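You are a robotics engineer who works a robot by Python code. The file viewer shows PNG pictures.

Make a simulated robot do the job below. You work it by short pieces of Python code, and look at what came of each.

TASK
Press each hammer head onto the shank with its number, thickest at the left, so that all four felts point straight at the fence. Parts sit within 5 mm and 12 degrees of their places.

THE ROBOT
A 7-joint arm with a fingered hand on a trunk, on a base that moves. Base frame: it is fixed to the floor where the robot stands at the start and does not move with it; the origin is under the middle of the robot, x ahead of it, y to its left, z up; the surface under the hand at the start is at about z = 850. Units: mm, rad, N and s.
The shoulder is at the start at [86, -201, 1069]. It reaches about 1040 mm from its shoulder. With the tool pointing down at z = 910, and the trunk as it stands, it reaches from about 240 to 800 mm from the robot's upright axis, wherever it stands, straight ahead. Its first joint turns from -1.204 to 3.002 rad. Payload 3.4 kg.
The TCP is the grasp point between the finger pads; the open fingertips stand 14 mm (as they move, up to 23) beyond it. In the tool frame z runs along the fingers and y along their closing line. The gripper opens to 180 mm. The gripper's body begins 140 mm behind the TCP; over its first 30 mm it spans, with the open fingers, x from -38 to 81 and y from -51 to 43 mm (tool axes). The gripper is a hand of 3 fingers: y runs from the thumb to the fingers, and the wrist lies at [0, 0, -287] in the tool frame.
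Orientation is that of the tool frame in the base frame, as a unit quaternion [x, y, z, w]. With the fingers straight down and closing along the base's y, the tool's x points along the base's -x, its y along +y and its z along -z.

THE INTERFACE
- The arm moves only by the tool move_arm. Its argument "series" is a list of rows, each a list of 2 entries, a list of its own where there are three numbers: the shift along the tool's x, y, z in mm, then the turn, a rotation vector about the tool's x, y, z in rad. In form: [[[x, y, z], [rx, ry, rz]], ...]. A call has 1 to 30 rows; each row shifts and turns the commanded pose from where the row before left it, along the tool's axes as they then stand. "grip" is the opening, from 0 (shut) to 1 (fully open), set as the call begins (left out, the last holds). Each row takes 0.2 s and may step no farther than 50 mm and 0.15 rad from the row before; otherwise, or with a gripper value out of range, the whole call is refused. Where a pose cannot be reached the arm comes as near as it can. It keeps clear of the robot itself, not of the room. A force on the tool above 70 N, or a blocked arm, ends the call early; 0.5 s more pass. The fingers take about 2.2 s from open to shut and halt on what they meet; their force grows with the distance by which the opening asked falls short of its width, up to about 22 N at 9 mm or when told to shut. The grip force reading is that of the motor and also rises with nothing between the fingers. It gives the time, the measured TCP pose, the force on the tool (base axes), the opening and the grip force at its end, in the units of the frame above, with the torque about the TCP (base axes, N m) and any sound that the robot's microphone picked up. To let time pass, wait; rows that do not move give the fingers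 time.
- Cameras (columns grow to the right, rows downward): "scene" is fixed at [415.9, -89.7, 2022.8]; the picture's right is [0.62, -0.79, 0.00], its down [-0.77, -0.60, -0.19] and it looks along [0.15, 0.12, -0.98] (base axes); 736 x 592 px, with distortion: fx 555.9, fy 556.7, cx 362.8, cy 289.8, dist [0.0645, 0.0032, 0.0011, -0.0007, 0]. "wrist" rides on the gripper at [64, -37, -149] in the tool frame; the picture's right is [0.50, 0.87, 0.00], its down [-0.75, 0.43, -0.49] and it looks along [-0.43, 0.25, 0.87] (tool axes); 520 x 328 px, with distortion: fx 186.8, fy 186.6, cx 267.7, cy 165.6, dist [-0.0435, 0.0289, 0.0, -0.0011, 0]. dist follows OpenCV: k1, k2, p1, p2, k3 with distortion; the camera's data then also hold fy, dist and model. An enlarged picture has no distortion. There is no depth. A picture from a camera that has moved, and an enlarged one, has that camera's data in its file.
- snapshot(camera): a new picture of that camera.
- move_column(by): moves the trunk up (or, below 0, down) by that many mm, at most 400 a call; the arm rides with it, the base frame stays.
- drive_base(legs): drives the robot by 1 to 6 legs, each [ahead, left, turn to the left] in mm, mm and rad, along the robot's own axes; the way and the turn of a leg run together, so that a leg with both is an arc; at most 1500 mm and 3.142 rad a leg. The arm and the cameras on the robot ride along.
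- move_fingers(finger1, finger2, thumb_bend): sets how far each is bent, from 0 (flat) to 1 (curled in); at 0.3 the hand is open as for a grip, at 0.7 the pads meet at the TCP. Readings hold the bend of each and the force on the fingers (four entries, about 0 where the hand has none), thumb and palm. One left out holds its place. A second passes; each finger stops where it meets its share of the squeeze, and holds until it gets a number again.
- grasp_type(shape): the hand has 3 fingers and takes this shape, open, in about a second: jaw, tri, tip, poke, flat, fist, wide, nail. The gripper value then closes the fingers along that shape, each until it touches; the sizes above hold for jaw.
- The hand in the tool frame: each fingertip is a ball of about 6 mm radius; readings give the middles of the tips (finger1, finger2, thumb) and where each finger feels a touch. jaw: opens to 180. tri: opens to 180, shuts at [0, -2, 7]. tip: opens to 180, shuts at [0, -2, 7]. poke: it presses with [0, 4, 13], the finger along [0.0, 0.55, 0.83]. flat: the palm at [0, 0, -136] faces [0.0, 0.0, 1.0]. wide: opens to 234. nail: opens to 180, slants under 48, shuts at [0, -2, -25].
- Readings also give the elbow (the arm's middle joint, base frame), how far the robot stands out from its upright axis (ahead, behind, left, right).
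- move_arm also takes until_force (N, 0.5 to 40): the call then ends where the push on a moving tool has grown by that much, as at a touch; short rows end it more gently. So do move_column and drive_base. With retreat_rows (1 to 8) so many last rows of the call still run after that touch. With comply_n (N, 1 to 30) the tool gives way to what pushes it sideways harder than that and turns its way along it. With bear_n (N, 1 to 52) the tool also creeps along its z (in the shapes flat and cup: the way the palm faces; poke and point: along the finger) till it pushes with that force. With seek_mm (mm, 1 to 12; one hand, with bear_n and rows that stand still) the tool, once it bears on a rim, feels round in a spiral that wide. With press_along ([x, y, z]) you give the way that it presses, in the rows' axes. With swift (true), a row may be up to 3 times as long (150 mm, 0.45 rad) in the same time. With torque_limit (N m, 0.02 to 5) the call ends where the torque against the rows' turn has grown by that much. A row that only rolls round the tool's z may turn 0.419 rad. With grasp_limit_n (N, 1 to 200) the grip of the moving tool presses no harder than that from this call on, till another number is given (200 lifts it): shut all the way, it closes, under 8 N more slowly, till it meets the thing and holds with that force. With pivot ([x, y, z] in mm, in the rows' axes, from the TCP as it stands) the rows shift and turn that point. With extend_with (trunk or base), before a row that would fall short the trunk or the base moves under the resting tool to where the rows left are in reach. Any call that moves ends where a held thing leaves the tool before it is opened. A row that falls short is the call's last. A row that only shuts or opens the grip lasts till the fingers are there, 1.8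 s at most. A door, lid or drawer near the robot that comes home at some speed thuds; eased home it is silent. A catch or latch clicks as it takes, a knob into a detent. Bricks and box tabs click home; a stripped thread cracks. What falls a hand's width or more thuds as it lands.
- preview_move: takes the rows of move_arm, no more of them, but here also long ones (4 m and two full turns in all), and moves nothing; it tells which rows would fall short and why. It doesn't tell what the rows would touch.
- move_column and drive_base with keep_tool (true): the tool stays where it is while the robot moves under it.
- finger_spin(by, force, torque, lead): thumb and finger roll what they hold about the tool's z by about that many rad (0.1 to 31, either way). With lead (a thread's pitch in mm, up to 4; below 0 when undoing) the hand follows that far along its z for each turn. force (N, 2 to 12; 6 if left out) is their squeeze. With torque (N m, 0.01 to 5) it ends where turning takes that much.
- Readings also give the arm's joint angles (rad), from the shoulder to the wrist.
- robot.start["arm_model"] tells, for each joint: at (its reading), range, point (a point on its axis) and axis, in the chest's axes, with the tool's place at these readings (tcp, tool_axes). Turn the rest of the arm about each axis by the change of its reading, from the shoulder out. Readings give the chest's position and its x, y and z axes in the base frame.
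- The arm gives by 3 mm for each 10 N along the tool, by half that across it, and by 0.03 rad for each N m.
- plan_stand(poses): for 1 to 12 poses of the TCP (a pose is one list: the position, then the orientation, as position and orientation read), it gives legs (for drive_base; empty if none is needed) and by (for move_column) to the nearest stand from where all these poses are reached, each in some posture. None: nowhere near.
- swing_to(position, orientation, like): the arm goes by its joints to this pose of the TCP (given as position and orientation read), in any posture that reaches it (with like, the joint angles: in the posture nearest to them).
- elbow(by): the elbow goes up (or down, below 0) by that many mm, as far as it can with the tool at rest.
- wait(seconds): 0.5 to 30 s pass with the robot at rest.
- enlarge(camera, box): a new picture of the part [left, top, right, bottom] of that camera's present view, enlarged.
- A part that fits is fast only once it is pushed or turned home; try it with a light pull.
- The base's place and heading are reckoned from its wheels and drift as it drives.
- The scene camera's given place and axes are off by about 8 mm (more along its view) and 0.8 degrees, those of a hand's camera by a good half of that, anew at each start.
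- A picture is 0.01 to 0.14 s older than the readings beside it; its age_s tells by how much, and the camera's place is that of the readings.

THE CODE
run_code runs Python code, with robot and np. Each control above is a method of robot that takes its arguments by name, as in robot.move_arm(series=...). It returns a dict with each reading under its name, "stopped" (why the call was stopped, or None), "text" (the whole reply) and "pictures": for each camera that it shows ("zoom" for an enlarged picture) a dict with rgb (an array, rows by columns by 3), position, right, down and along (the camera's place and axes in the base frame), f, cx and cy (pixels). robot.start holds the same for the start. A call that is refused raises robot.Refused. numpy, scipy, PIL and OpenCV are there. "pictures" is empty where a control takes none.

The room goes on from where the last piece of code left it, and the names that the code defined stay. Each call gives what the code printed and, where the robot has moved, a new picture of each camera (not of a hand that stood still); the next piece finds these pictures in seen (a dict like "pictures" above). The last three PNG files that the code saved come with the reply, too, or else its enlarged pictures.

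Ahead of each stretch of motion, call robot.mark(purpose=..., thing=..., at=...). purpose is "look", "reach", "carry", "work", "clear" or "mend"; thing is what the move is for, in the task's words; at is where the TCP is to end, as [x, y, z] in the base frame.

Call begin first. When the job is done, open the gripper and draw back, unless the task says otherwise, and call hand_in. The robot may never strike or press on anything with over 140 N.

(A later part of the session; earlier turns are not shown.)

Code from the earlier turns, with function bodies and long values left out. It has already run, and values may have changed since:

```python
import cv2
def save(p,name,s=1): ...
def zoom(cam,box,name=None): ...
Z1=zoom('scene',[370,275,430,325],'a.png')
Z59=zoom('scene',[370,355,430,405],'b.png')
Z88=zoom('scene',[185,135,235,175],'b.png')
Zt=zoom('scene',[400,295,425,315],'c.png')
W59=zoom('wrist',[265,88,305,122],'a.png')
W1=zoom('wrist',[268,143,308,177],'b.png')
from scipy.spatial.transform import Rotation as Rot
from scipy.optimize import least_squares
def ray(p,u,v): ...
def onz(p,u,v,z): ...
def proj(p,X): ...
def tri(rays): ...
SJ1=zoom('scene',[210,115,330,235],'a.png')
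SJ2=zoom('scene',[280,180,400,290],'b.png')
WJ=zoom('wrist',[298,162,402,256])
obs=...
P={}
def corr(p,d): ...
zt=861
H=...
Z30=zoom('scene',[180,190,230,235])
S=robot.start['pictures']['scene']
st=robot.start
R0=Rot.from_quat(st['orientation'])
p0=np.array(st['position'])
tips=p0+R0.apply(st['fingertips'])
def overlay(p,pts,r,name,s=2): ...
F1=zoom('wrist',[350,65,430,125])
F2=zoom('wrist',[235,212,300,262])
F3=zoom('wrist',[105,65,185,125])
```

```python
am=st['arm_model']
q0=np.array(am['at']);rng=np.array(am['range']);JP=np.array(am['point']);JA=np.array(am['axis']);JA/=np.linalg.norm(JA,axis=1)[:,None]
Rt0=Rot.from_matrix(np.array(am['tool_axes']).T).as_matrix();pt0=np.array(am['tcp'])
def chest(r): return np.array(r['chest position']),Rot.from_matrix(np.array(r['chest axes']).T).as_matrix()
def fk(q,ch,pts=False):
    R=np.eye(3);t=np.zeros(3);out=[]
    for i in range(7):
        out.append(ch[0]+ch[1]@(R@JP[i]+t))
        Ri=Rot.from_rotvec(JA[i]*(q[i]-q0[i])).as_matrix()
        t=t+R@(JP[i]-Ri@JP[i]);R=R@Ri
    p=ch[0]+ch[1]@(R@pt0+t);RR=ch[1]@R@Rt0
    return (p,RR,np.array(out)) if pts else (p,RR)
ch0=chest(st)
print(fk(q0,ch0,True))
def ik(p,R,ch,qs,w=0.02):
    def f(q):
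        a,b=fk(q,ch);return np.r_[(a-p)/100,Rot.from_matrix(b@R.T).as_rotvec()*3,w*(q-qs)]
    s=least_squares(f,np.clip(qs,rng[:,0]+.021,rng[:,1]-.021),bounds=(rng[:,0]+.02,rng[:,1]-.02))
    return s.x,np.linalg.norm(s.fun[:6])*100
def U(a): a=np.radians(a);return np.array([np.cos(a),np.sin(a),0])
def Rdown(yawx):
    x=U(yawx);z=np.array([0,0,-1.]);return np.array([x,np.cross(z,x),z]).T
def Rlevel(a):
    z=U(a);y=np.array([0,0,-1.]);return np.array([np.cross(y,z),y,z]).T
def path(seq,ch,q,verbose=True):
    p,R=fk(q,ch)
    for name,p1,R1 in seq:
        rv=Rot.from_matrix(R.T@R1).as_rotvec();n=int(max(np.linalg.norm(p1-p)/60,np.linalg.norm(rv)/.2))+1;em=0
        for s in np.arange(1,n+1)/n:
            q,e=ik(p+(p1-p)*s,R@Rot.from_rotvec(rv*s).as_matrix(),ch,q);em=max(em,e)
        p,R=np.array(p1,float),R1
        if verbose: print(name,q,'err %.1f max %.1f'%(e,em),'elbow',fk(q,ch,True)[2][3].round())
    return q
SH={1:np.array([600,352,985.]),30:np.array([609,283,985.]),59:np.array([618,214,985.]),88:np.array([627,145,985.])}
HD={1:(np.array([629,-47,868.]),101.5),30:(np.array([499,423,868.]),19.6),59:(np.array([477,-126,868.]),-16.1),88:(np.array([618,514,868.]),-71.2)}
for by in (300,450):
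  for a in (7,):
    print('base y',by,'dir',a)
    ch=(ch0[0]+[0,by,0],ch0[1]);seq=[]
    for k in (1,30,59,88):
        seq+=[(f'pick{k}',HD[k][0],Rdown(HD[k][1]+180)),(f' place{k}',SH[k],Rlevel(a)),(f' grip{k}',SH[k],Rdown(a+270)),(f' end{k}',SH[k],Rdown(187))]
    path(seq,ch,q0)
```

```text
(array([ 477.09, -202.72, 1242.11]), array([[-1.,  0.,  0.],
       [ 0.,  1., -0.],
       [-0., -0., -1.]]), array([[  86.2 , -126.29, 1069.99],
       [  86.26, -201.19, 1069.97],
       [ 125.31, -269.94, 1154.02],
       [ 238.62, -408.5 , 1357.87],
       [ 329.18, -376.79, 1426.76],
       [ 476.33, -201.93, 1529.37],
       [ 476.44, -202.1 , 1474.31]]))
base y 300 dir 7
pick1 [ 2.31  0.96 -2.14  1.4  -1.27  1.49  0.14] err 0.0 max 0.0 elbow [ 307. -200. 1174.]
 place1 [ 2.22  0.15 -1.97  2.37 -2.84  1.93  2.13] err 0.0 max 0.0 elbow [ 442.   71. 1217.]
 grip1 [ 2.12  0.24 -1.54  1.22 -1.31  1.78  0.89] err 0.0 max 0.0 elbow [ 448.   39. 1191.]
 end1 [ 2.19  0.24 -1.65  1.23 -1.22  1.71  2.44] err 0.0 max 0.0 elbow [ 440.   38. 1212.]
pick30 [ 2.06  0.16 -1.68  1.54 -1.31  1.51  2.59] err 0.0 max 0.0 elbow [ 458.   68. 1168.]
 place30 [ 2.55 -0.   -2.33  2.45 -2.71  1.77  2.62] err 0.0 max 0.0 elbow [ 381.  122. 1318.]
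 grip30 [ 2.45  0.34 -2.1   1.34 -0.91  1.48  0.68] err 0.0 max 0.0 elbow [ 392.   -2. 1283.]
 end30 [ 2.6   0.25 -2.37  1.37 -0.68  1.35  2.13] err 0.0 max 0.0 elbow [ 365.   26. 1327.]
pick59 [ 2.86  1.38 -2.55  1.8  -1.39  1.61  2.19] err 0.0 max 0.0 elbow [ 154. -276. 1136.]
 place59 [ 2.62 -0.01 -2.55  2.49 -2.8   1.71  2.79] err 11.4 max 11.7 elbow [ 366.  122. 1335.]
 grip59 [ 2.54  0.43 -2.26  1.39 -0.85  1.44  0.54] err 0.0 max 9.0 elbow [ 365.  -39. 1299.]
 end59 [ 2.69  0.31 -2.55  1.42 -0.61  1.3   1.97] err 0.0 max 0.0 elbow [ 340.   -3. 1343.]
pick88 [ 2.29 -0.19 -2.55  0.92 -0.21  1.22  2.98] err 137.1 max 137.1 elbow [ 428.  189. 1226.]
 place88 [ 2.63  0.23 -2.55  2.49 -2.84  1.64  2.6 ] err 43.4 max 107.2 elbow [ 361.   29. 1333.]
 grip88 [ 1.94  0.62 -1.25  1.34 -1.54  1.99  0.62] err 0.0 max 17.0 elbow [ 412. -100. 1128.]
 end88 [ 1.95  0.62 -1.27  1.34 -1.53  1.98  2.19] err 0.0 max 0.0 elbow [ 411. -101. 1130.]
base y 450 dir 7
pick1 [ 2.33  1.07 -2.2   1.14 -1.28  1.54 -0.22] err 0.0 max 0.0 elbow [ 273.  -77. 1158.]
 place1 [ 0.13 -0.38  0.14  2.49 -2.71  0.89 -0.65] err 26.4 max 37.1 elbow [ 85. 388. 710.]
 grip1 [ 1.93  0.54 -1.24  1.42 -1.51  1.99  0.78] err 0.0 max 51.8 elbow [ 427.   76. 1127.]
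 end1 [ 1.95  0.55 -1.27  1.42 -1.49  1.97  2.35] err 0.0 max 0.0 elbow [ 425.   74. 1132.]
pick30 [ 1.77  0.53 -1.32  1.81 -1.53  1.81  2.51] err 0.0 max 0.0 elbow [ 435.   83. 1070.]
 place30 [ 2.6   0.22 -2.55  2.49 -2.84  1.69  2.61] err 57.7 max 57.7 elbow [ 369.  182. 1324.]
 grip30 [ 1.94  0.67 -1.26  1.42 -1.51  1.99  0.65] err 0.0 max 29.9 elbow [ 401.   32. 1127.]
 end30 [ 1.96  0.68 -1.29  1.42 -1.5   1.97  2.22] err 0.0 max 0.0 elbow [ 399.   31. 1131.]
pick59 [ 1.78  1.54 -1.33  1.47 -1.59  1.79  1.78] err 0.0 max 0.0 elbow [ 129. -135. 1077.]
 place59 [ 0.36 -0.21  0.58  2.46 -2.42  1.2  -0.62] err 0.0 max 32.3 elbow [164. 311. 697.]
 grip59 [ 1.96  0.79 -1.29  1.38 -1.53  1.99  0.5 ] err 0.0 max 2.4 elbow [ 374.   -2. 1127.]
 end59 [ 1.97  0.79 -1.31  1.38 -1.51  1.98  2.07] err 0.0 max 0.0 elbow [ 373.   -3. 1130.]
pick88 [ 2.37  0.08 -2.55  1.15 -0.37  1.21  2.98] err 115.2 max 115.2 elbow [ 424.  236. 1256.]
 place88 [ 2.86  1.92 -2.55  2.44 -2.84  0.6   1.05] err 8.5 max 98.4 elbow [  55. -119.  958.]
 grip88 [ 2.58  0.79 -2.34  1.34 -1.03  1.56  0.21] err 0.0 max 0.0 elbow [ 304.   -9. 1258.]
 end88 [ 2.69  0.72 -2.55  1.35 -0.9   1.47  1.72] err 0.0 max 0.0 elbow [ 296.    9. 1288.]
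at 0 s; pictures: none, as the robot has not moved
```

```python
import itertools,time
mid=rng.mean(1);half=(rng[:,1]-rng[:,0])/2
def ikm(p,R,ch,qs):
    def f(q):
        a,b=fk(q,ch);m=half-np.abs(q-mid)
        return np.r_[(a-p)/30,Rot.from_matrix(b@R.T).as_rotvec()*8,0.3*np.maximum(0,0.7-m)**2,0.002*(q-qs)]
    s=least_squares(f,np.clip(qs,rng[:,0]+.001,rng[:,1]-.001),bounds=(rng[:,0],rng[:,1]),max_nfev=40)
    return s.x,np.linalg.norm(s.fun[:6])*30,(half-np.abs(s.x-mid)).min()
t=time.time()
for bx,by,bz in [(0,250,0),(-80,250,0),(0,300,150),(-60,300,150),(0,350,150),(0,350,250)]:
    ch=(ch0[0]+[bx,by,bz],ch0[1]);print('stand',bx,by,bz)
    out=[]
    for k in HD:
        qs=np.array([2.2,.6,-1.9,1.3,-1.1,1.5,{1:.2,30:2.4,59:2,88:-2.2}[k]])
        q,e,m=ikm(HD[k][0],Rdown(HD[k][1]+180),ch,qs);out.append(f'{k}:{m:.2f}/{e:.0f}/q7 {q[6]:.1f}')
    print('  picks',out)
    for a in (7,25,40):
        out=[]
        for k in (1,88):
            q,e,m=ikm(SH[k],Rlevel(a),ch,np.array([1.6,.5,-1.3,2.1,-2.2,1.3,1.5]));out.append(f'{k}:{m:.2f}/{e:.0f} {q}')
        print('  level',a,out)
print(time.time()-t)
```

```text
stand 0 250 0
  picks ['1:0.49/0/q7 0.3', '30:0.41/0/q7 2.5', '59:0.35/0/q7 2.3', '88:0.05/0/q7 -2.6']
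  level 7 ['1:0.21/0 [ 2.49 -0.19 -2.12  2.2  -2.54  1.78  2.49]', '88:0.00/9 [ 2.62  0.09 -2.57  2.51 -2.86  1.69  2.72]']
  level 25 ['1:0.00/1 [ 2.64 -0.18 -2.34  2.38 -2.86  1.58  2.73]', '88:0.13/0 [ 0.33  0.14  0.21  2.38 -2.35  1.02 -0.34]']
  level 40 ['1:0.20/0 [ 0.43  0.02 -0.24  2.31 -2.57  0.99 -0.26]', '88:0.33/0 [ 0.47  1.06 -0.25  2.18 -1.91  0.3  -0.06]']
stand -80 250 0
  picks ['1:0.49/0/q7 0.1', '30:0.38/0/q7 2.3', '59:0.43/0/q7 2.2', '88:0.00/26/q7 -2.8']
  level 7 ['1:0.21/0 [ 2.45 -0.11 -2.21  2.05 -2.66  1.59  2.42]', '88:0.00/1 [ 0.42 -0.32  0.17  2.3  -2.86  0.97 -0.51]']
  level 25 ['1:0.00/8 [ 2.72 -0.39 -2.56  2.18 -2.86  1.37  3.  ]', '88:0.36/0 [ 0.51  0.39  0.01  2.15 -2.4   0.82 -0.13]']
  level 40 ['1:0.36/0 [ 0.62  0.12 -0.28  2.07 -2.5   0.86 -0.22]', '88:0.58/0 [ 1.14  1.16 -1.01  1.93 -1.73  0.03 -0.09]']
stand 0 300 150
  picks ['1:0.66/0/q7 0.2', '30:0.41/0/q7 2.6', '59:0.62/0/q7 2.2', '88:0.23/0/q7 -2.5']
  level 7 ['1:0.04/1 [ 2.12 -0.29 -2.44  2.15 -2.78  1.97  2.67]', '88:0.28/0 [-0.05 -0.06  0.16  2.24 -2.47  0.49 -0.63]']
  level 25 ['1:0.29/0 [-0.03 -0.11 -0.19  2.18 -2.53  0.5  -0.71]', '88:0.43/0 [-0.    0.44  0.05  2.09 -1.88  0.37 -0.76]']
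  level 40 ['1:0.43/0 [ 0.14  0.2  -0.23  2.08 -2.12  0.52 -0.76]', '88:0.57/0 [ 1.15  1.33 -1.49  1.94 -1.96 -0.44  0.03]']
stand -60 300 150
  picks ['1:0.66/0/q7 0.1', '30:0.53/0/q7 2.5', '59:0.64/0/q7 2.2', '88:0.09/1/q7 -2.7']
  level 7 ['1:0.01/0 [ 2.14 -0.23 -2.47  2.04 -2.85  1.81  2.64]', '88:0.34/0 [ 0.12 -0.06  0.16  2.1  -2.51  0.51 -0.61]']
  level 25 ['1:0.31/0 [ 0.14 -0.1  -0.17  2.04 -2.54  0.51 -0.65]', '88:0.56/0 [ 0.21  0.67 -0.15  1.95 -2.08  0.21 -0.38]']
  level 40 ['1:0.58/0 [ 0.37  0.38 -0.39  1.93 -2.16  0.38 -0.52]', '88:0.67/0 [ 1.1   1.22 -1.29  1.81 -2.2  -0.33  0.29]']
stand 0 350 150
  picks ['1:0.66/0/q7 0.1', '30:0.42/0/q7 2.6', '59:0.61/0/q7 2.1', '88:0.37/0/q7 -2.4']
  level 7 ['1:0.01/1 [ 2.13 -0.23 -2.53  2.24 -2.84  2.    2.74]', '88:0.30/0 [-0.05  0.06  0.24  2.21 -2.33  0.48 -0.62]']
  level 25 ['1:0.31/0 [-0.03  0.01 -0.11  2.2  -2.41  0.51 -0.69]', '88:0.46/0 [-0.02  0.96 -0.1   2.05 -1.95 -0.03 -0.32]']
  level 40 ['1:0.43/0 [ 0.12  0.36 -0.2   2.08 -1.95  0.46 -0.79]', '88:0.62/0 [ 1.35  1.41 -1.68  1.89 -2.13 -0.51  0.26]']
stand 0 350 250
  picks ['1:0.68/0/q7 0.0', '30:0.41/0/q7 2.6', '59:0.68/0/q7 2.1', '88:0.34/0/q7 -2.5']
  level 7 ['1:0.00/24 [ 1.89 -0.26 -2.57  2.04 -2.86  2.01  2.71]', '88:0.58/0 [-0.12  0.3  -0.02  1.93 -1.94  0.   -0.93]']
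  level 25 ['1:0.59/0 [-0.03  0.23 -0.32  1.92 -2.02  0.07 -0.99]', '88:0.60/0 [ 0.07  0.97 -0.35  1.86 -2.26 -0.26 -0.06]']
  level 40 ['1:0.63/0 [ 0.36  0.76 -0.72  1.88 -2.18 -0.13 -0.31]', '88:0.73/0 [ 1.15  1.26 -1.68  1.68 -2.13 -0.69  0.17]']
7.0611913204193115
at 0 s; pictures: none, as the robot has not moved
```

```python
def show(r,keys=('stopped','time','position','orientation','contact_force','torque','opening','grasp_force','bend','finger forces','fingertips','joint angles','elbow')):
    for k in keys:
        if k in r: print(k,r[k],end='; ')
    print()
robot.mark(purpose='reach',thing='hammer head 1',at=[483,143,1238])
r=robot.move_column(by=150,keep_tool=True);print(r['text'])
r=robot.drive_base(legs=[[0,350,0]]);print(r['text'])
```

```text
time: 2.7
position: [480.9, -207.9, 1236.4]
orientation: [0.0, 1.0, 0.002, -0.002]
contact_force: [0.5, -0.1, 0.4]
torque: [0.0, 0.01, -0.02]
opening: 180.0
grasp_force: 0.0
shape: jaw
bend: [0.3, 0.3, 0.3]
finger forces: [0.1, 0.0, 0.0, 0.1, 0.0, 0.0]
fingertips: [[84.0, 48.1, 7.1], [-83.0, 48.0, 7.4], [0.1, -96.2, 7.0]]
joint angles: [2.625, 0.724, -2.243, 1.55, -0.887, 1.688, 2.185]
elbow: [216.0, -438.0, 1463.3]
trunk travel left (down, up): [-329.0, 213.0]
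robot x, y, heading: [0.6, 1.0, -0.0]
stands out: [574.0, 255.0, 237.0, 530.0]
chest position: [18.9, -5.4, 1219.2]
chest axes: [[0.9985, 0.0002, -0.0539], [0.0, 1.0, 0.0043], [0.0539, -0.0043, 0.9985]]
time: 5.6
position: [483.7, 150.0, 1239.1]
orientation: [0.0, 1.0, 0.002, -0.001]
contact_force: [0.3, 0.4, 0.0]
torque: [-0.04, -0.03, -0.04]
opening: 180.0
grasp_force: 0.1
shape: jaw
bend: [0.3, 0.3, 0.3]
finger forces: [0.0, 0.0, 0.0, 0.0, 0.0, 0.1]
fingertips: [[84.0, 48.1, 7.1], [-83.0, 48.0, 7.4], [0.1, -96.2, 7.0]]
joint angles: [2.627, 0.724, -2.243, 1.55, -0.887, 1.689, 2.185]
elbow: [215.8, -81.8, 1468.0]
trunk travel left (down, up): [-326.0, 216.0]
robot x, y, heading: [-0.2, 357.3, 0.001]
stands out: [574.0, 260.0, 259.0, 530.0]
chest position: [20.3, 352.7, 1219.8]
chest axes: [[0.9985, 0.0008, -0.0539], [-0.0006, 1.0, 0.0042], [0.0539, -0.0042, 0.9985]]
at 6 s; pictures: scene, wrist
```

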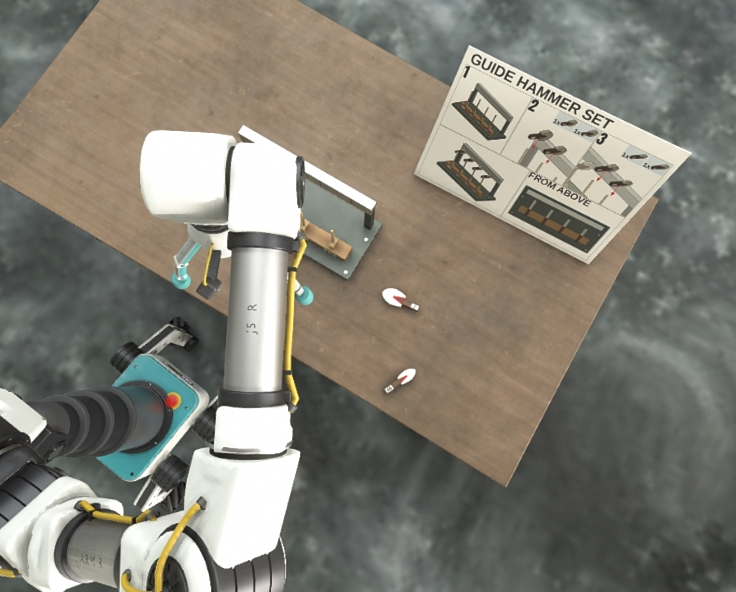

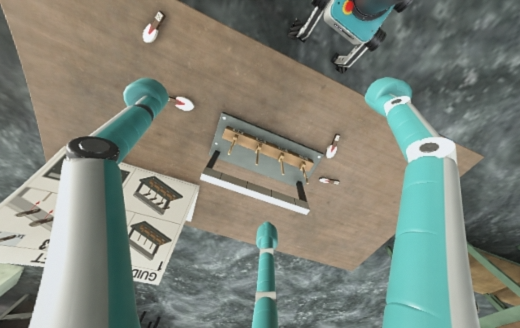

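```python
r1=r
WA=zoom('wrist',[195,108,275,192]);WB=zoom('wrist',[255,125,350,220]);WC=zoom('wrist',[135,5,200,118])
save(WA,'a.png',2);save(WB,'b.png',2);save(WC,'c.png',2)
```

```text
at 6 s; pictures: a.png, b.png, c.png
```

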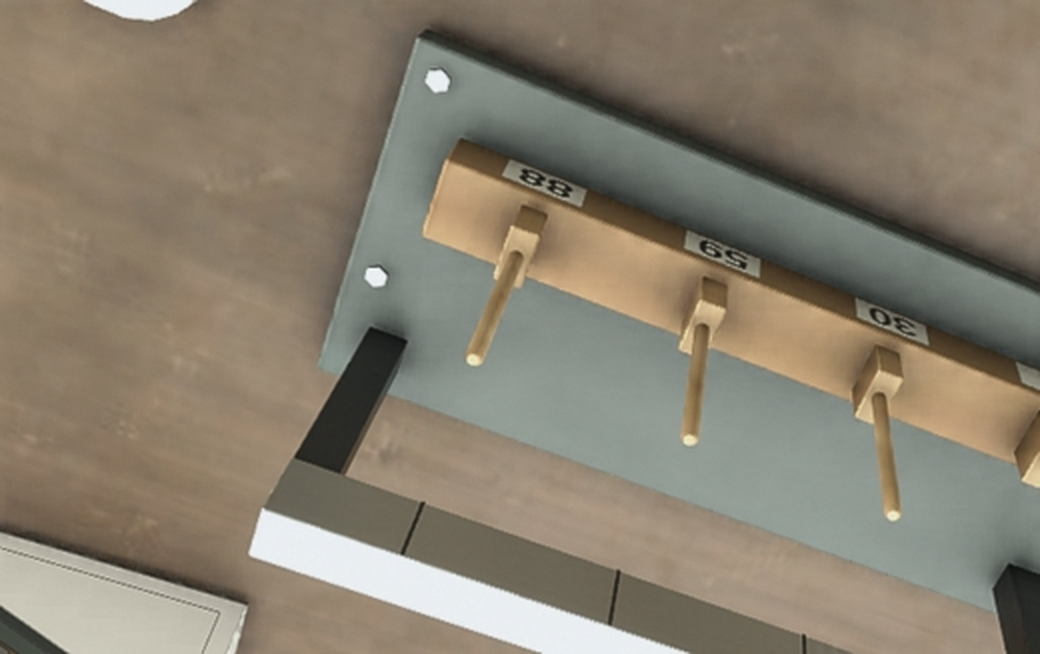

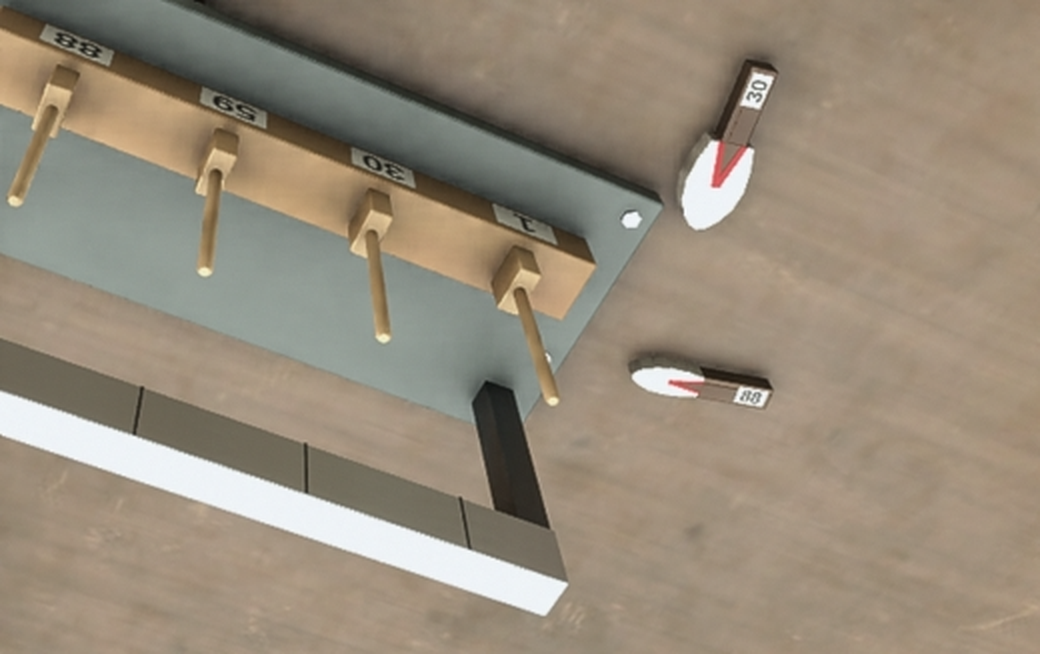

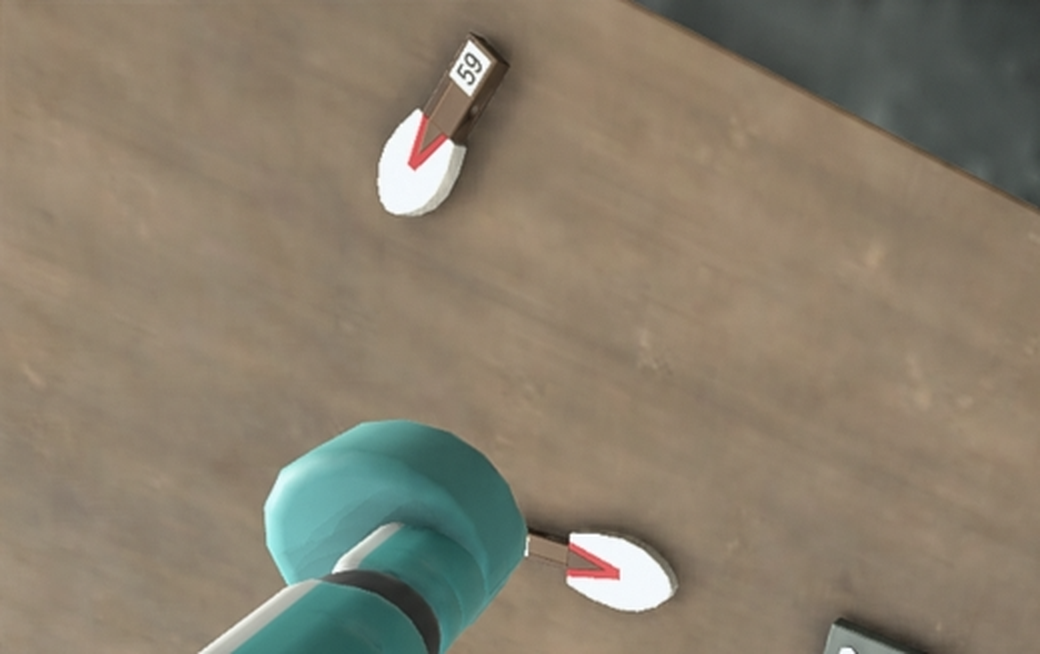

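```python
add={'boltFR':[(WA,437,80)],'boltBR':[(WA,376,276)],'boltFL':[(WB,631,219)],
's88':[(WA,474,359)],'s59':[(WA,690,439)],'s30':[(WA,893,515)],'s1':[(WB,553,400)],
'b88':[(WA,514,259)],'b59':[(WA,702,331)],'b30':[(WA,879,399)],'b1':[(WB,521,294)],
'fenceRnear':[(WA,264,507)],'fenceRfar':[(WA,249,554)],'m88top':[(WA,403,554)],'m88bot':[(WA,422,503)],'m59top':[(WA,611,625)],'m30top':[(WB,307,492)],'m1top':[(WB,467,548)],
'fenceLnear':[(WB,568,583)],'fenceLfar':[(WB,546,615)],
'v1':[(WC,619,573)],'l59':[(WC,471,67)],'v59':[(WC,413,167)],'l30':[(WB,757,91)],'v30':[(WB,716,186)],'l88':[(WB,752,397)],'v88':[(WB,671,383)]}
obs['s1']=[(SJ1,214,299)];obs['fenceLnear']=[(SJ1,213,90)];obs['fenceLfar']=[(SJ1,238,51)]
obs['l30']=[(Z30,260,451)];obs['v30']=[(Z30,374,189)];obs['l88']=[(Z88,189,246)];obs['v88']=[(Z88,463,338)]
for k,v in add.items():
    obs[k]+=[(p,(u+.5)/2-.5,(w+.5)/2-.5) for p,u,w in v]
def kind(p):
    if p['position'][2]>2000: return 's'
    return 'w0' if np.allclose(p['position'],W1['position'],atol=.5) else 'w'
CAL=dict(s=np.zeros(6),w=np.zeros(6),o=np.zeros(3))
def cal(p,C=None):
    C=C or CAL;k=kind(p)
    if k=='s': return corr(p,C['s'])
    q=corr(p,C['w'])
    if k=='w0':
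        Rz=Rot.from_rotvec([0,0,C['o'][2]]).as_matrix()
        q['position']=Rz@q['position']+[C['o'][0],C['o'][1],0]
        for n in('right','down','along'): q[n]=Rz@q[n]
    return q
groups=[['boltFR','boltBR','boltFL','boltBL'],['s88','s59','s30','s1'],['b88','b59','b30','b1'],['fenceRnear','fenceRfar','fenceLnear','fenceLfar','m88top','m59top','m30top','m1top'],['l1','l59','l30','l88'],['v1','v59','v30','v88']]
extra=[]
def bundle(verbose=True):
    global CAL
    names=list(obs)
    for k in names:
        if k not in P: P[k]=tri([ray(cal(a[0]),*a[1:3]) for a in obs[k]])[0]
    x0=np.r_[CAL['s'],CAL['w'],CAL['o'],np.concatenate([P[k] for k in names])]
    def f(x,det=False):
        C=dict(s=x[:6],w=x[6:12],o=x[12:15]);X=dict(zip(names,x[15:].reshape(-1,3)));res=[];cache={};D={}
        for k in names:
            for a in obs[k]:
                p=a[0]
                if id(p) not in cache: cache[id(p)]=cal(p,C)
                c=cache[id(p)];e=(proj(c,X[k])-a[1:3])/p['f']*((X[k]-c['position'])@c['along'])
                res+=list(e/(0.35 if kind(p)=='s' else 0.45));D.setdefault(k,[]).append(round(float(np.linalg.norm(e)),1))
        for g in groups:
            z=np.array([X[k][2] for k in g]);res+=list((z-z.mean())/.15)
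        for n in (1,30,59,88): res+=list((X[f's{n}']-X[f'b{n}'])[:2]/.5)
        for e in extra: res+=list(e(X,C))
        res+=list(x[:6]/[6,6,12,.01,.01,.01])+list(x[6:12]/[3,3,3,.006,.006,.006])+list(x[12:15]/[6,8,.006])
        return (C,X,D) if det else np.array(res)
    s=least_squares(f,x0,x_scale=np.r_[[1,1,1,.002,.002,.002]*2,1,1,.002,np.ones(3*len(names))])
    CAL,X,D=f(s.x,True);P.update(X)
    print('cost',s.cost,'n',len(s.fun));print({k:np.round(v*([1,1,1,57.3,57.3,57.3] if len(v)==6 else [1,1,57.3]),2).tolist() for k,v in CAL.items()})
    if verbose:
        for k in names: print(k,P[k],D[k])
bundle()
```

```text
cost 31.57511239151788 n 207
{'s': [1.05, -0.35, 9.3, -0.46, 0.99, 0.05], 'w': [0.25, 0.03, -0.62, -0.43, -0.4, -0.3], 'o': [0.6, 2.52, -0.05]}
boltFR [604.36  75.84 872.84] [0.1, 0.1, 0.2]
boltBR [686.31  85.78 872.84] [0.1, 0.2, 0.1]
boltFL [567.81 377.8  872.86] [0.1, 0.4, 0.4]
boltBL [650.04 387.72 872.81] [0.3, 0.6]
s88 [630.98 127.55 998.58] [0.2, 0.4, 0.3]
s59 [622.42 196.56 998.59] [0.1, 0.0, 0.2]
s30 [614.25 265.55 998.56] [0.2, 0.3, 0.1]
b88 [630.5  127.06 920.54] [0.6, 0.2, 0.8]
b59 [622.33 196.23 920.53] [0.3, 0.2, 0.4]
b30 [614.02 265.63 920.55] [0.3, 0.1, 0.5]
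b1 [605.56 334.17 920.56] [0.6, 0.3, 0.6]
fenceRnear [ 705.97   91.82 1007.64] [0.3, 0.2, 0.4]
fenceRfar [ 724.53   94.09 1007.68] [0.3, 0.4, 0.2]
m88top [ 700.4   136.41 1007.67] [0.1, 0.4, 0.2]
m88bot [699.85 135.53 977.74] [0.1, 0.2, 0.3]
m59top [ 692.2   205.3  1007.61] [0.1, 0.3, 0.4]
m30top [ 683.63  274.3  1007.66] [0.3, 0.4, 0.6]
m1top [ 675.58  342.57 1007.64] [0.4, 0.4, 0.7]
l1 [635.95 -82.19 866.95] [0.2, 0.3]
v1 [625.16 -33.87 867.1 ] [0.2, 0.5, 0.7]
l59 [ 468.8  -141.94  866.97] [0.3, 0.4, 0.2]
v59 [ 512.38 -154.69  867.04] [0.3, 0.3, 0.4]
s1 [605.89 334.23 998.58] [0.2, 0.1]
fenceLnear [ 670.26  386.43 1007.64] [0.0, 0.0]
fenceLfar [ 688.81  389.26 1007.64] [0.1, 0.2]
l30 [492.74 388.83 866.96] [0.1, 0.2]
v30 [537.52 403.17 867.07] [0.2, 0.3]
l88 [618.39 493.34 866.95] [0.1, 0.1]
v88 [632.09 452.69 867.07] [0.4, 0.7]
at 6 s; pictures: none, as the robot has not moved
```

```python
from scipy.spatial.transform import Slerp
from scipy.interpolate import PchipInterpolator
cur=r1
def pose(r=None):
    r=r or cur;return np.array(r['position'],float),Rot.from_quat(r['orientation']).as_matrix()
def rows_for(way,start=None,dl=45,da=0.14,ease=True,smooth=0.12):
    """way: list of (p,R); corners get rounded; returns rows and the poses"""
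    p,R=start or pose()
    pts=[(p,R)]+[(np.array(a,float),b) for a,b in way]
    cost=[max(np.linalg.norm(b[0]-a[0])/dl,np.linalg.norm(Rot.from_matrix(a[1].T@b[1]).as_rotvec())/da,1e-3) for a,b in zip(pts,pts[1:])]
    s=np.r_[0,np.cumsum(cost)]
    sl=Slerp(s,Rot.from_matrix([b for a,b in pts]));pp=np.array([a for a,b in pts])
    ip=PchipInterpolator(s,pp) if len(pts)>2 else (lambda t: pp[0]+(pp[1]-pp[0])*t/s[-1])
    n=max(1,int(np.ceil(s[-1])))
    while True:
        w=np.ones(n)
        if ease and n>=4: w[0]=.6;w[-1]=.45;w[-2]=.85
        ts=np.minimum(np.cumsum(w)/w.sum()*s[-1],s[-1])
        rows=[];a,b=p,R;ps=[]
        for t in ts:
            a2,b2=ip(t),sl(t).as_matrix()
            rows.append([(b.T@(a2-a)).tolist(),Rot.from_matrix(b.T@b2).as_rotvec().tolist()]);a,b=a2,b2;ps.append((a,b))
        if max(np.linalg.norm(x[0]) for x in rows)<=dl*1.08 and max(np.linalg.norm(x[1]) for x in rows)<=da*1.05: return rows,ps
        n+=1
def go(way,quiet=False,dl=45,da=0.14,**kw):
    global cur
    rows,ps=rows_for(way,dl=dl,da=da)
    for i in range(0,len(rows),30):
        cur=robot.move_arm(series=rows[i:i+30],**kw)
        if cur['stopped']: break
    p,R=pose()
    if not quiet: show(cur)
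    print('rows',len(rows),'err',p-way[-1][0],np.degrees(Rot.from_matrix(R@way[-1][1].T).as_rotvec()))
    return cur
def headframe(k):
    l,v=P[f'l{k}'],P[f'v{k}'];f=(v-l);f[2]=0;f/=np.linalg.norm(f)
    return l,f,np.cross(f,[0,0,1]),np.degrees(np.arctan2(f[1],f[0]))
for k in H:
    h=H[k];c_=cal(h['p']);g={n:onz(c_,*v,P['l1'][2]) for n,v in h.items() if n!='p'}
    l,f,c,yaw=headframe(k)
    print(k,round(yaw,1),{n:np.round([(v-l)@f,(v-l)@c],1).tolist() for n,v in g.items()})
l,f,c,yaw=headframe(1)
print('hole',[(onz(cal(Zt),*uv,P['l1'][2]-5)-l)@f for uv in [(266,313),(291,323),(316,334)]])
tgt=l+f*15;tgt[2]=867+75
rows,ps=rows_for([(tgt,Rdown(yaw+180))]);print(len(rows),tgt)
print(robot.preview_move(series=rows)['text'])
```

```text
1 102.6 {'tip': [73.4, 1.2], 'shA': [25.6, 6.0], 'shB': [25.5, -5.7], 'endA': [-9.8, 5.5], 'endB': [-9.6, -6.3], 'fA': [49.8, 17.2], 'fB': [50.4, -17.0], 'sA': [26.3, 11.9], 'sB': [26.3, -12.2]}
59 -16.3 {'tip': [66.3, -0.1], 'shA': [26.0, 5.1], 'shB': [26.1, -5.5], 'endA': [-9.5, 5.7], 'endB': [-9.7, -6.1], 'fA': [45.4, 10.4], 'fB': [47.2, -11.2], 'sA': [26.1, 7.5], 'sB': [26.2, -7.9]}
30 17.8 {'tip': [68.5, -1.8], 'shA': [25.7, 6.4], 'shB': [25.3, -5.7], 'endA': [-10.6, 6.6], 'endB': [-10.0, -5.8], 'fA': [46.1, 16.1], 'fB': [47.4, -13.9], 'sA': [25.9, 10.5], 'sB': [25.9, -9.7]}
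88 -71.4 {'tip': [62.0, -0.4], 'shA': [26.1, 4.8], 'shB': [25.8, -5.9], 'endA': [-9.7, 5.7], 'endB': [-9.7, -5.9], 'fA': [42.8, 7.9], 'fB': [42.7, -8.2], 'sA': [26.4, 5.4], 'sB': [26.0, -5.6]}
hole [np.float64(16.593777796727977), np.float64(13.038351273927413), np.float64(9.428924059784878)]
14 [632.68 -67.55 942.  ]
every row is in reach
fingertips at the last pose, as now bent (base frame): [[603.0, -159.0, 936.0], [567.0, 3.0, 936.0], [725.0, -46.0, 936.0]]
at 6 s; pictures: scene, wrist
```

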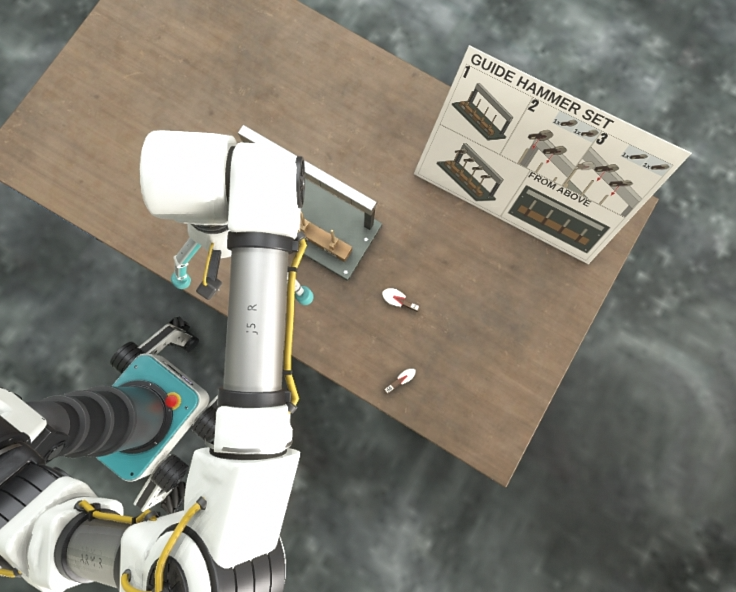

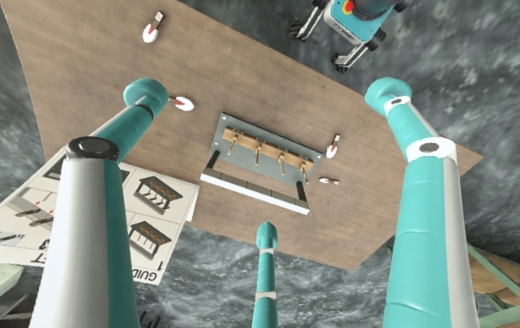

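```python
robot.mark(purpose='reach',thing='hammer head 1',at=tgt.tolist())
go([([595,-30,1075],Rdown(yaw+180-28)),(tgt,Rdown(yaw+180))],grip=0.36)
WD=zoom('wrist',[200,110,340,230]);save(WD,'a.png',2)
```

```text
stopped None; time 9.0; position [631.1, -68.3, 938.7]; orientation [0.78, -0.626, 0.002, 0.001]; contact_force [0.2, 0.4, 0.8]; torque [0.01, 0.0, 0.0]; opening 64.6; grasp_force 0.1; bend [0.56, 0.55, 0.56]; finger forces [0.0, 0.0, 0.0, 0.0, 0.1, 0.0]; fingertips [[33.2, 19.0, 6.9], [-33.8, 20.2, 6.7], [0.0, -38.9, 8.1]]; joint angles [1.957, 0.925, -2.147, 1.124, -1.265, 1.384, -0.106]; elbow [282.5, -131.9, 1286.6]; 
rows 14 err [-1.58 -0.75 -3.3 ] [-0.23 -0.11 -0.08]
at 9 s; pictures: scene, wrist, a.png
```

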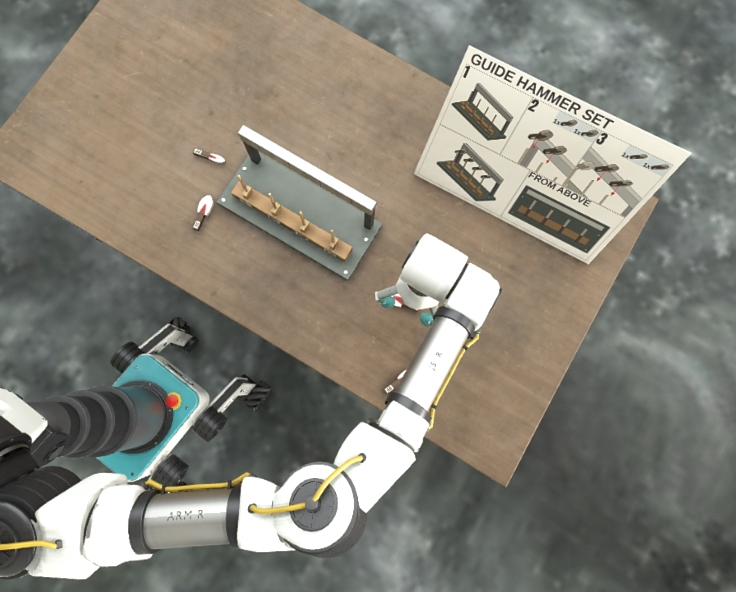

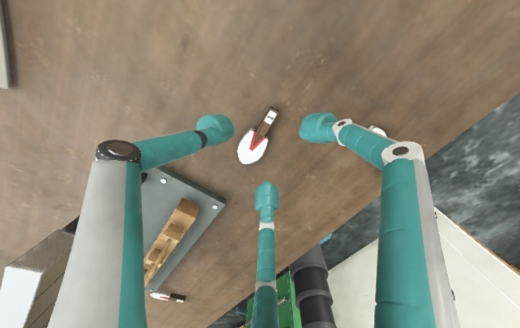

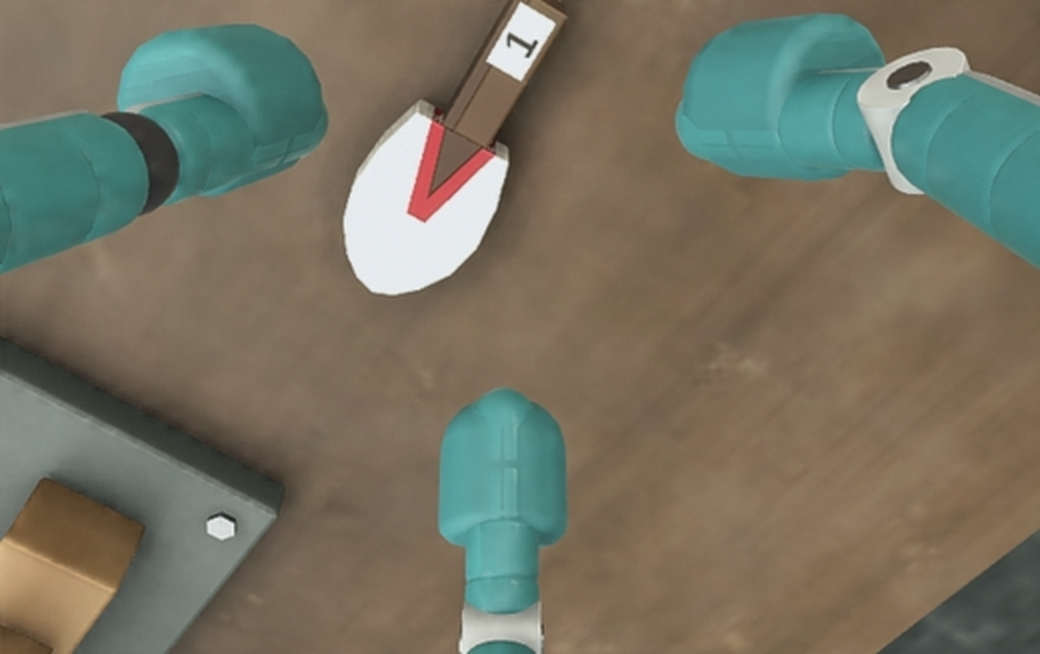

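```python
r2=cur
WE=zoom('wrist',[228,100,290,170]);save(WE,'a.png',2)
def planeview(p,o,ex,ey,w,h,s=6,grid=10):
    """resample picture onto a plane: origin o, axes ex (right), ey (down); w,h = (min,max) mm"""
    xs=np.arange(w[0],w[1],1/s);ys=np.arange(h[0],h[1],1/s)
    X=o+xs[None,:,None]*ex+ys[:,None,None]*ey
    q=X-p['position'];d=q@p['along']
    u=p['cx']+p['f']*(q@p['right'])/d;v=p['cy']+p['f']*(q@p['down'])/d
    im=cv2.remap(p['rgb'].astype(np.uint8),u.astype(np.float32),v.astype(np.float32),cv2.INTER_CUBIC)
    if grid:
        ov=im.copy()
        for x in range(int(np.ceil(w[0]/grid)*grid),int(w[1]),grid):
            cv2.line(ov,(int(round((x-w[0])*s)),0),(int(round((x-w[0])*s)),im.shape[0]),(255,255,0) if x else (255,0,0),1);cv2.putText(im,str(x),(int((x-w[0])*s)+2,12),0,.4,(255,255,0),1)
        for y in range(int(np.ceil(h[0]/grid)*grid),int(h[1]),grid):
            cv2.line(ov,(0,int(round((y-h[0])*s))),(im.shape[1],int(round((y-h[0])*s))),(255,255,0) if y else (255,0,0),1);cv2.putText(im,str(y),(2,int((y-h[0])*s)-2),0,.4,(255,255,0),1)
        im=cv2.addWeighted(im,.65,ov,.35,0)
    return im
WF=zoom('wrist',[60,70,260,230]);WG=zoom('wrist',[280,70,480,230])
p,R=pose()
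save(planeview(cal(WF),p,-R[:,1],R[:,2],(20,110),(-100,25),s=6),'b.png')
save(planeview(cal(WG),p,R@[.866,.5,0],R[:,2],(20,110),(-100,25),s=6),'c.png')
```

```text
at 9 s; pictures: a.png, b.png, c.png
```

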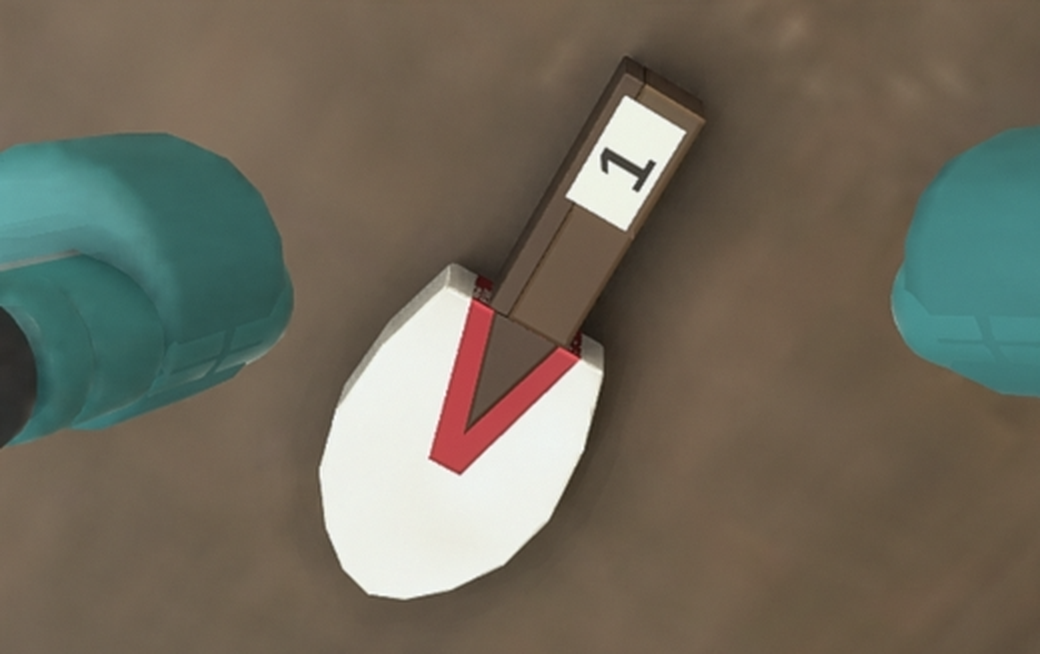

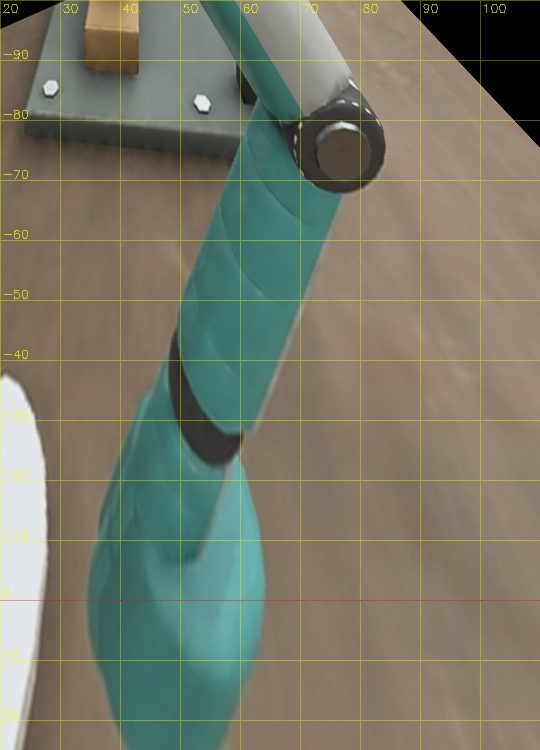

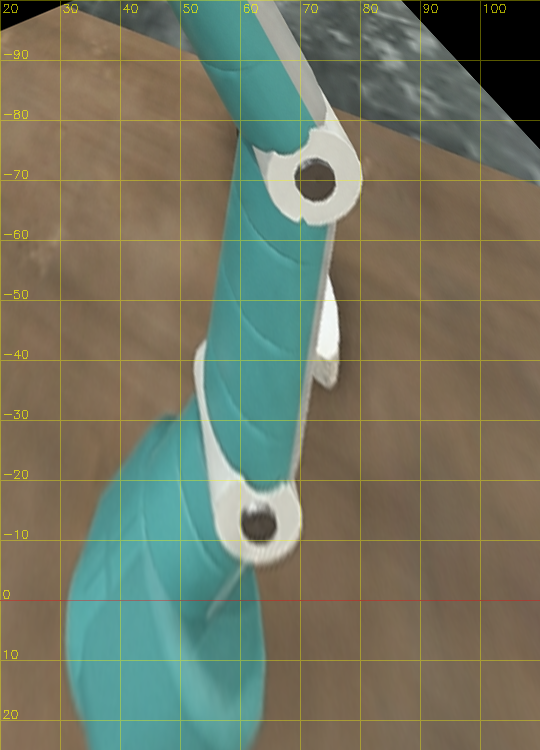

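```python
WH=zoom('wrist',[140,160,240,230]);save(WH,'a.png',2)
WI=zoom('wrist',[235,175,300,225]);save(WI,'b.png',2)
WK=zoom('wrist',[135,255,205,310]);save(WK,'c.png',2)
```

```text
at 9 s; pictures: a.png, b.png, c.png
```

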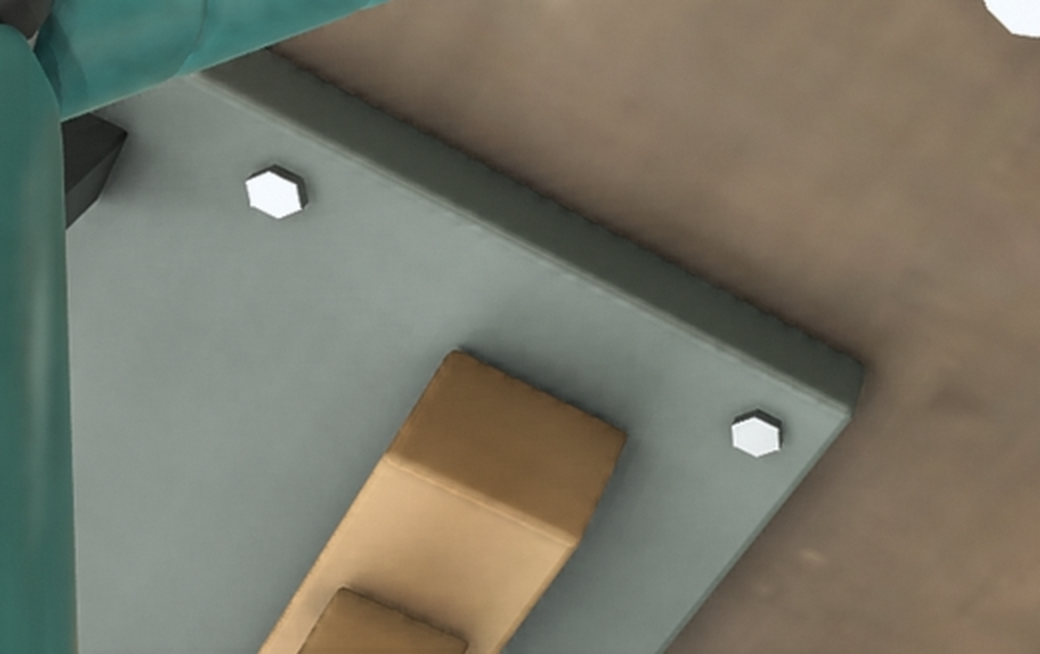

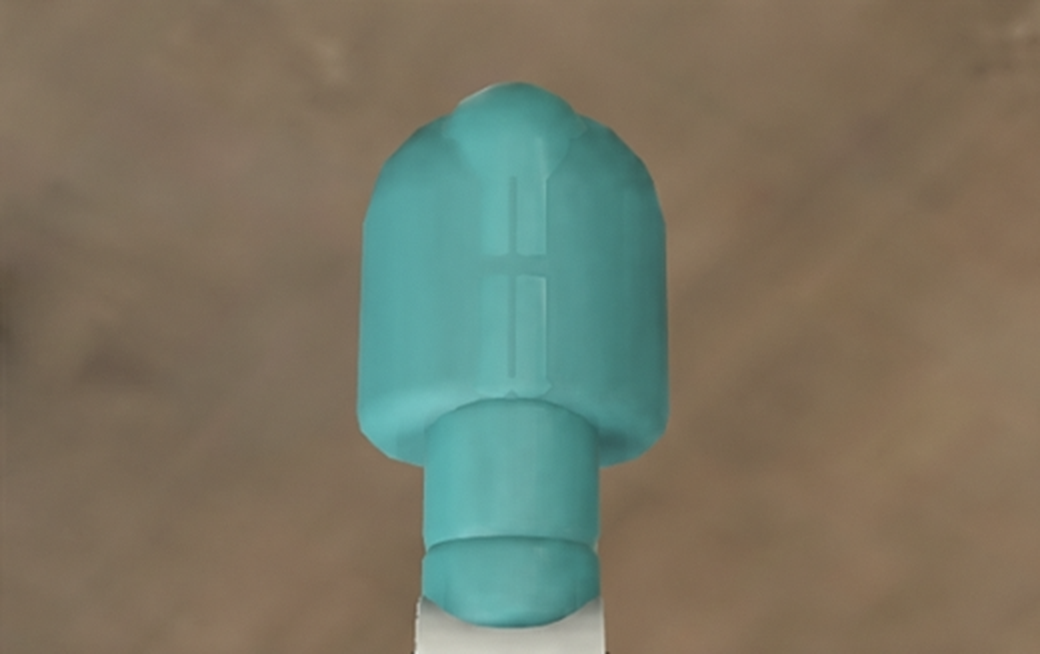

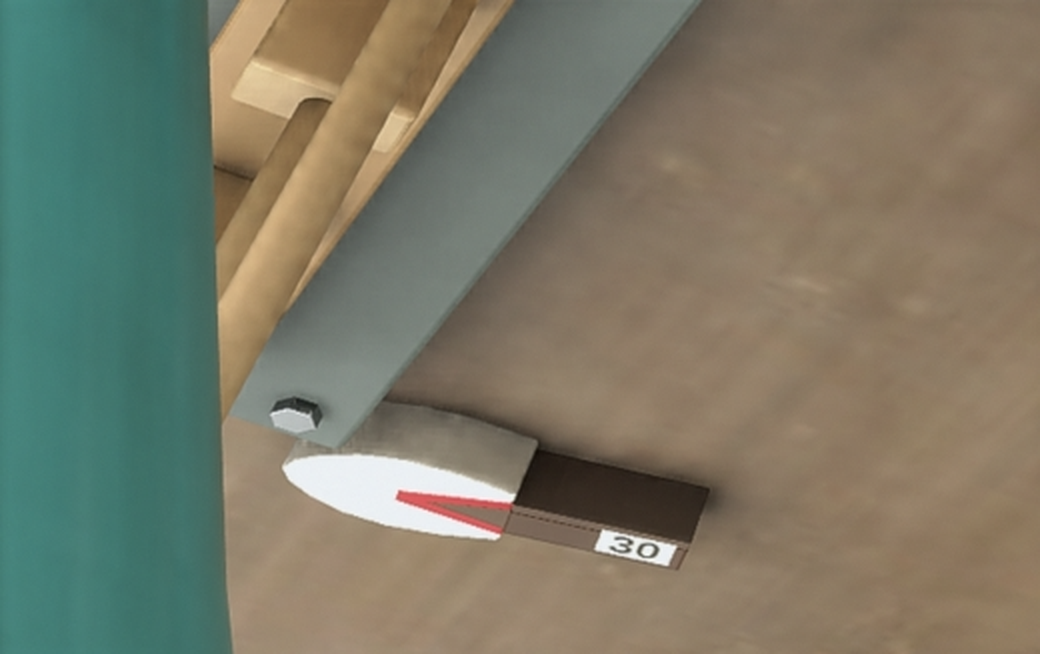

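```python
def addobs(d,s=2):
    for k,v in d.items():
        obs.setdefault(k,[]);obs[k]+=[(p,(u+.5)/s-.5,(w+.5)/s-.5) for p,u,w in v]
addobs({'boltBR':[(WH,274,195)],'boltFR':[(WH,756,437)],'boltFL':[(WK,295,419)],'l30':[(WK,635,548)],'v30':[(WK,398,495)],'l1':[(WE,626,163)],'v1':[(WE,444,466)]})
def finger_res(X,C,pic=WI,r=r2):
    p,R=pose(r);t=np.array(r['fingertips'][1]);T=p+R@t;c=cal(pic,C)
    d=np.linalg.norm(T-c['position']);uv=proj(c,T);k=((T-c['position'])@c['along'])/c['f']
    return [(uv[0]-514/2)*k/.5,((uv[1]-83/2)*k-6.3)/.8]
extra=[finger_res]
bundle();print(finger_res(P,CAL))
l,f,c,yaw=headframe(1);print(yaw)
cE=cal(WE)
for n,uv in dict(endA=(622,80),endB=(705,122),shA=(494,308),shB=(570,347),sA=(444,286),sB=(603,372)).items():
    v=onz(cE,uv[0]/2,uv[1]/2,P['l1'][2]);print(n,np.round([(v-l)@f,(v-l)@c],1))
a=onz(cal(WK),688/2,544/2,P['l30'][2]);print([(z,onz(cal(WK),709/2,489/2,z)-a) for z in P['l30'][2]-np.array([10,11,12])])
```

```text
cost 35.76862325927666 n 223
{'s': [0.63, -2.0, 16.0, -0.5, 0.91, -0.21], 'w': [1.67, -1.54, 5.31, -0.37, -0.23, -0.53], 'o': [2.32, 2.86, -0.06]}
boltFR [604.45  78.78 866.81] [0.1, 0.1, 0.2, 0.1]
boltBR [686.32  89.1  866.8 ] [0.1, 0.2, 0.1, 0.0]
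boltFL [566.57 380.54 866.82] [0.2, 0.5, 0.4, 0.3]
boltBL [648.65 390.77 866.77] [0.2, 0.5]
s88 [630.91 130.57 992.63] [0.2, 0.4, 0.3]
s59 [622.03 199.5  992.64] [0.1, 0.1, 0.2]
s30 [613.53 268.42 992.62] [0.2, 0.4, 0.1]
b88 [630.39 130.09 914.6 ] [0.7, 0.2, 0.8]
b59 [621.89 199.19 914.59] [0.3, 0.2, 0.4]
b30 [613.26 268.52 914.6 ] [0.3, 0.1, 0.5]
b1 [604.47 336.98 914.62] [0.6, 0.3, 0.5]
fenceRnear [ 706.06   95.24 1001.57] [0.3, 0.2, 0.4]
fenceRfar [ 724.6    97.58 1001.61] [0.3, 0.4, 0.3]
m88top [ 700.29  139.78 1001.6 ] [0.1, 0.4, 0.2]
m88bot [699.7  138.89 971.7 ] [0.1, 0.2, 0.3]
m59top [ 691.76  208.59 1001.54] [0.1, 0.3, 0.4]
m30top [ 682.88  277.52 1001.59] [0.3, 0.4, 0.6]
m1top [ 674.5   345.73 1001.57] [0.4, 0.4, 0.7]
l1 [636.55 -79.12 861.55] [0.3, 0.4, 0.2]
v1 [625.72 -30.78 861.38] [0.2, 0.4, 0.7, 0.0]
l59 [ 469.99 -139.49  861.55] [0.3, 0.4, 0.1]
v59 [ 513.61 -152.07  861.32] [0.3, 0.3, 0.4]
s1 [604.84 337.04 992.64] [0.2, 0.1]
fenceLnear [ 668.97  389.55 1001.58] [0.0, 0.1]
fenceLfar [ 687.5   392.45 1001.57] [0.1, 0.2]
l30 [491.35 390.92 861.56] [0.1, 0.1, 0.1]
v30 [536.09 405.61 861.35] [0.2, 0.4, 0.2]
l88 [616.34 495.85 861.54] [0.1, 0.3]
v88 [630.29 455.47 861.35] [0.4, 0.7]
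[np.float64(-0.13739759919582703), np.float64(-0.9823502856417554)]
102.63333782995784
endA [-8.7  5.5]
endB [-9.6 -6.2]
shA [25.6  5. ]
shB [25.2 -6.5]
sA [26.3 12.2]
sB [ 26.  -12.1]
[(np.float64(851.5622325589503), array([ -0.18,  -0.38, -10.  ])), (np.float64(850.5622325589503), array([ -1.02,   1.8 , -11.  ])), (np.float64(849.5622325589503), array([ -1.86,   3.98, -12.  ]))]
at 9 s; pictures: none, as the robot has not moved
```

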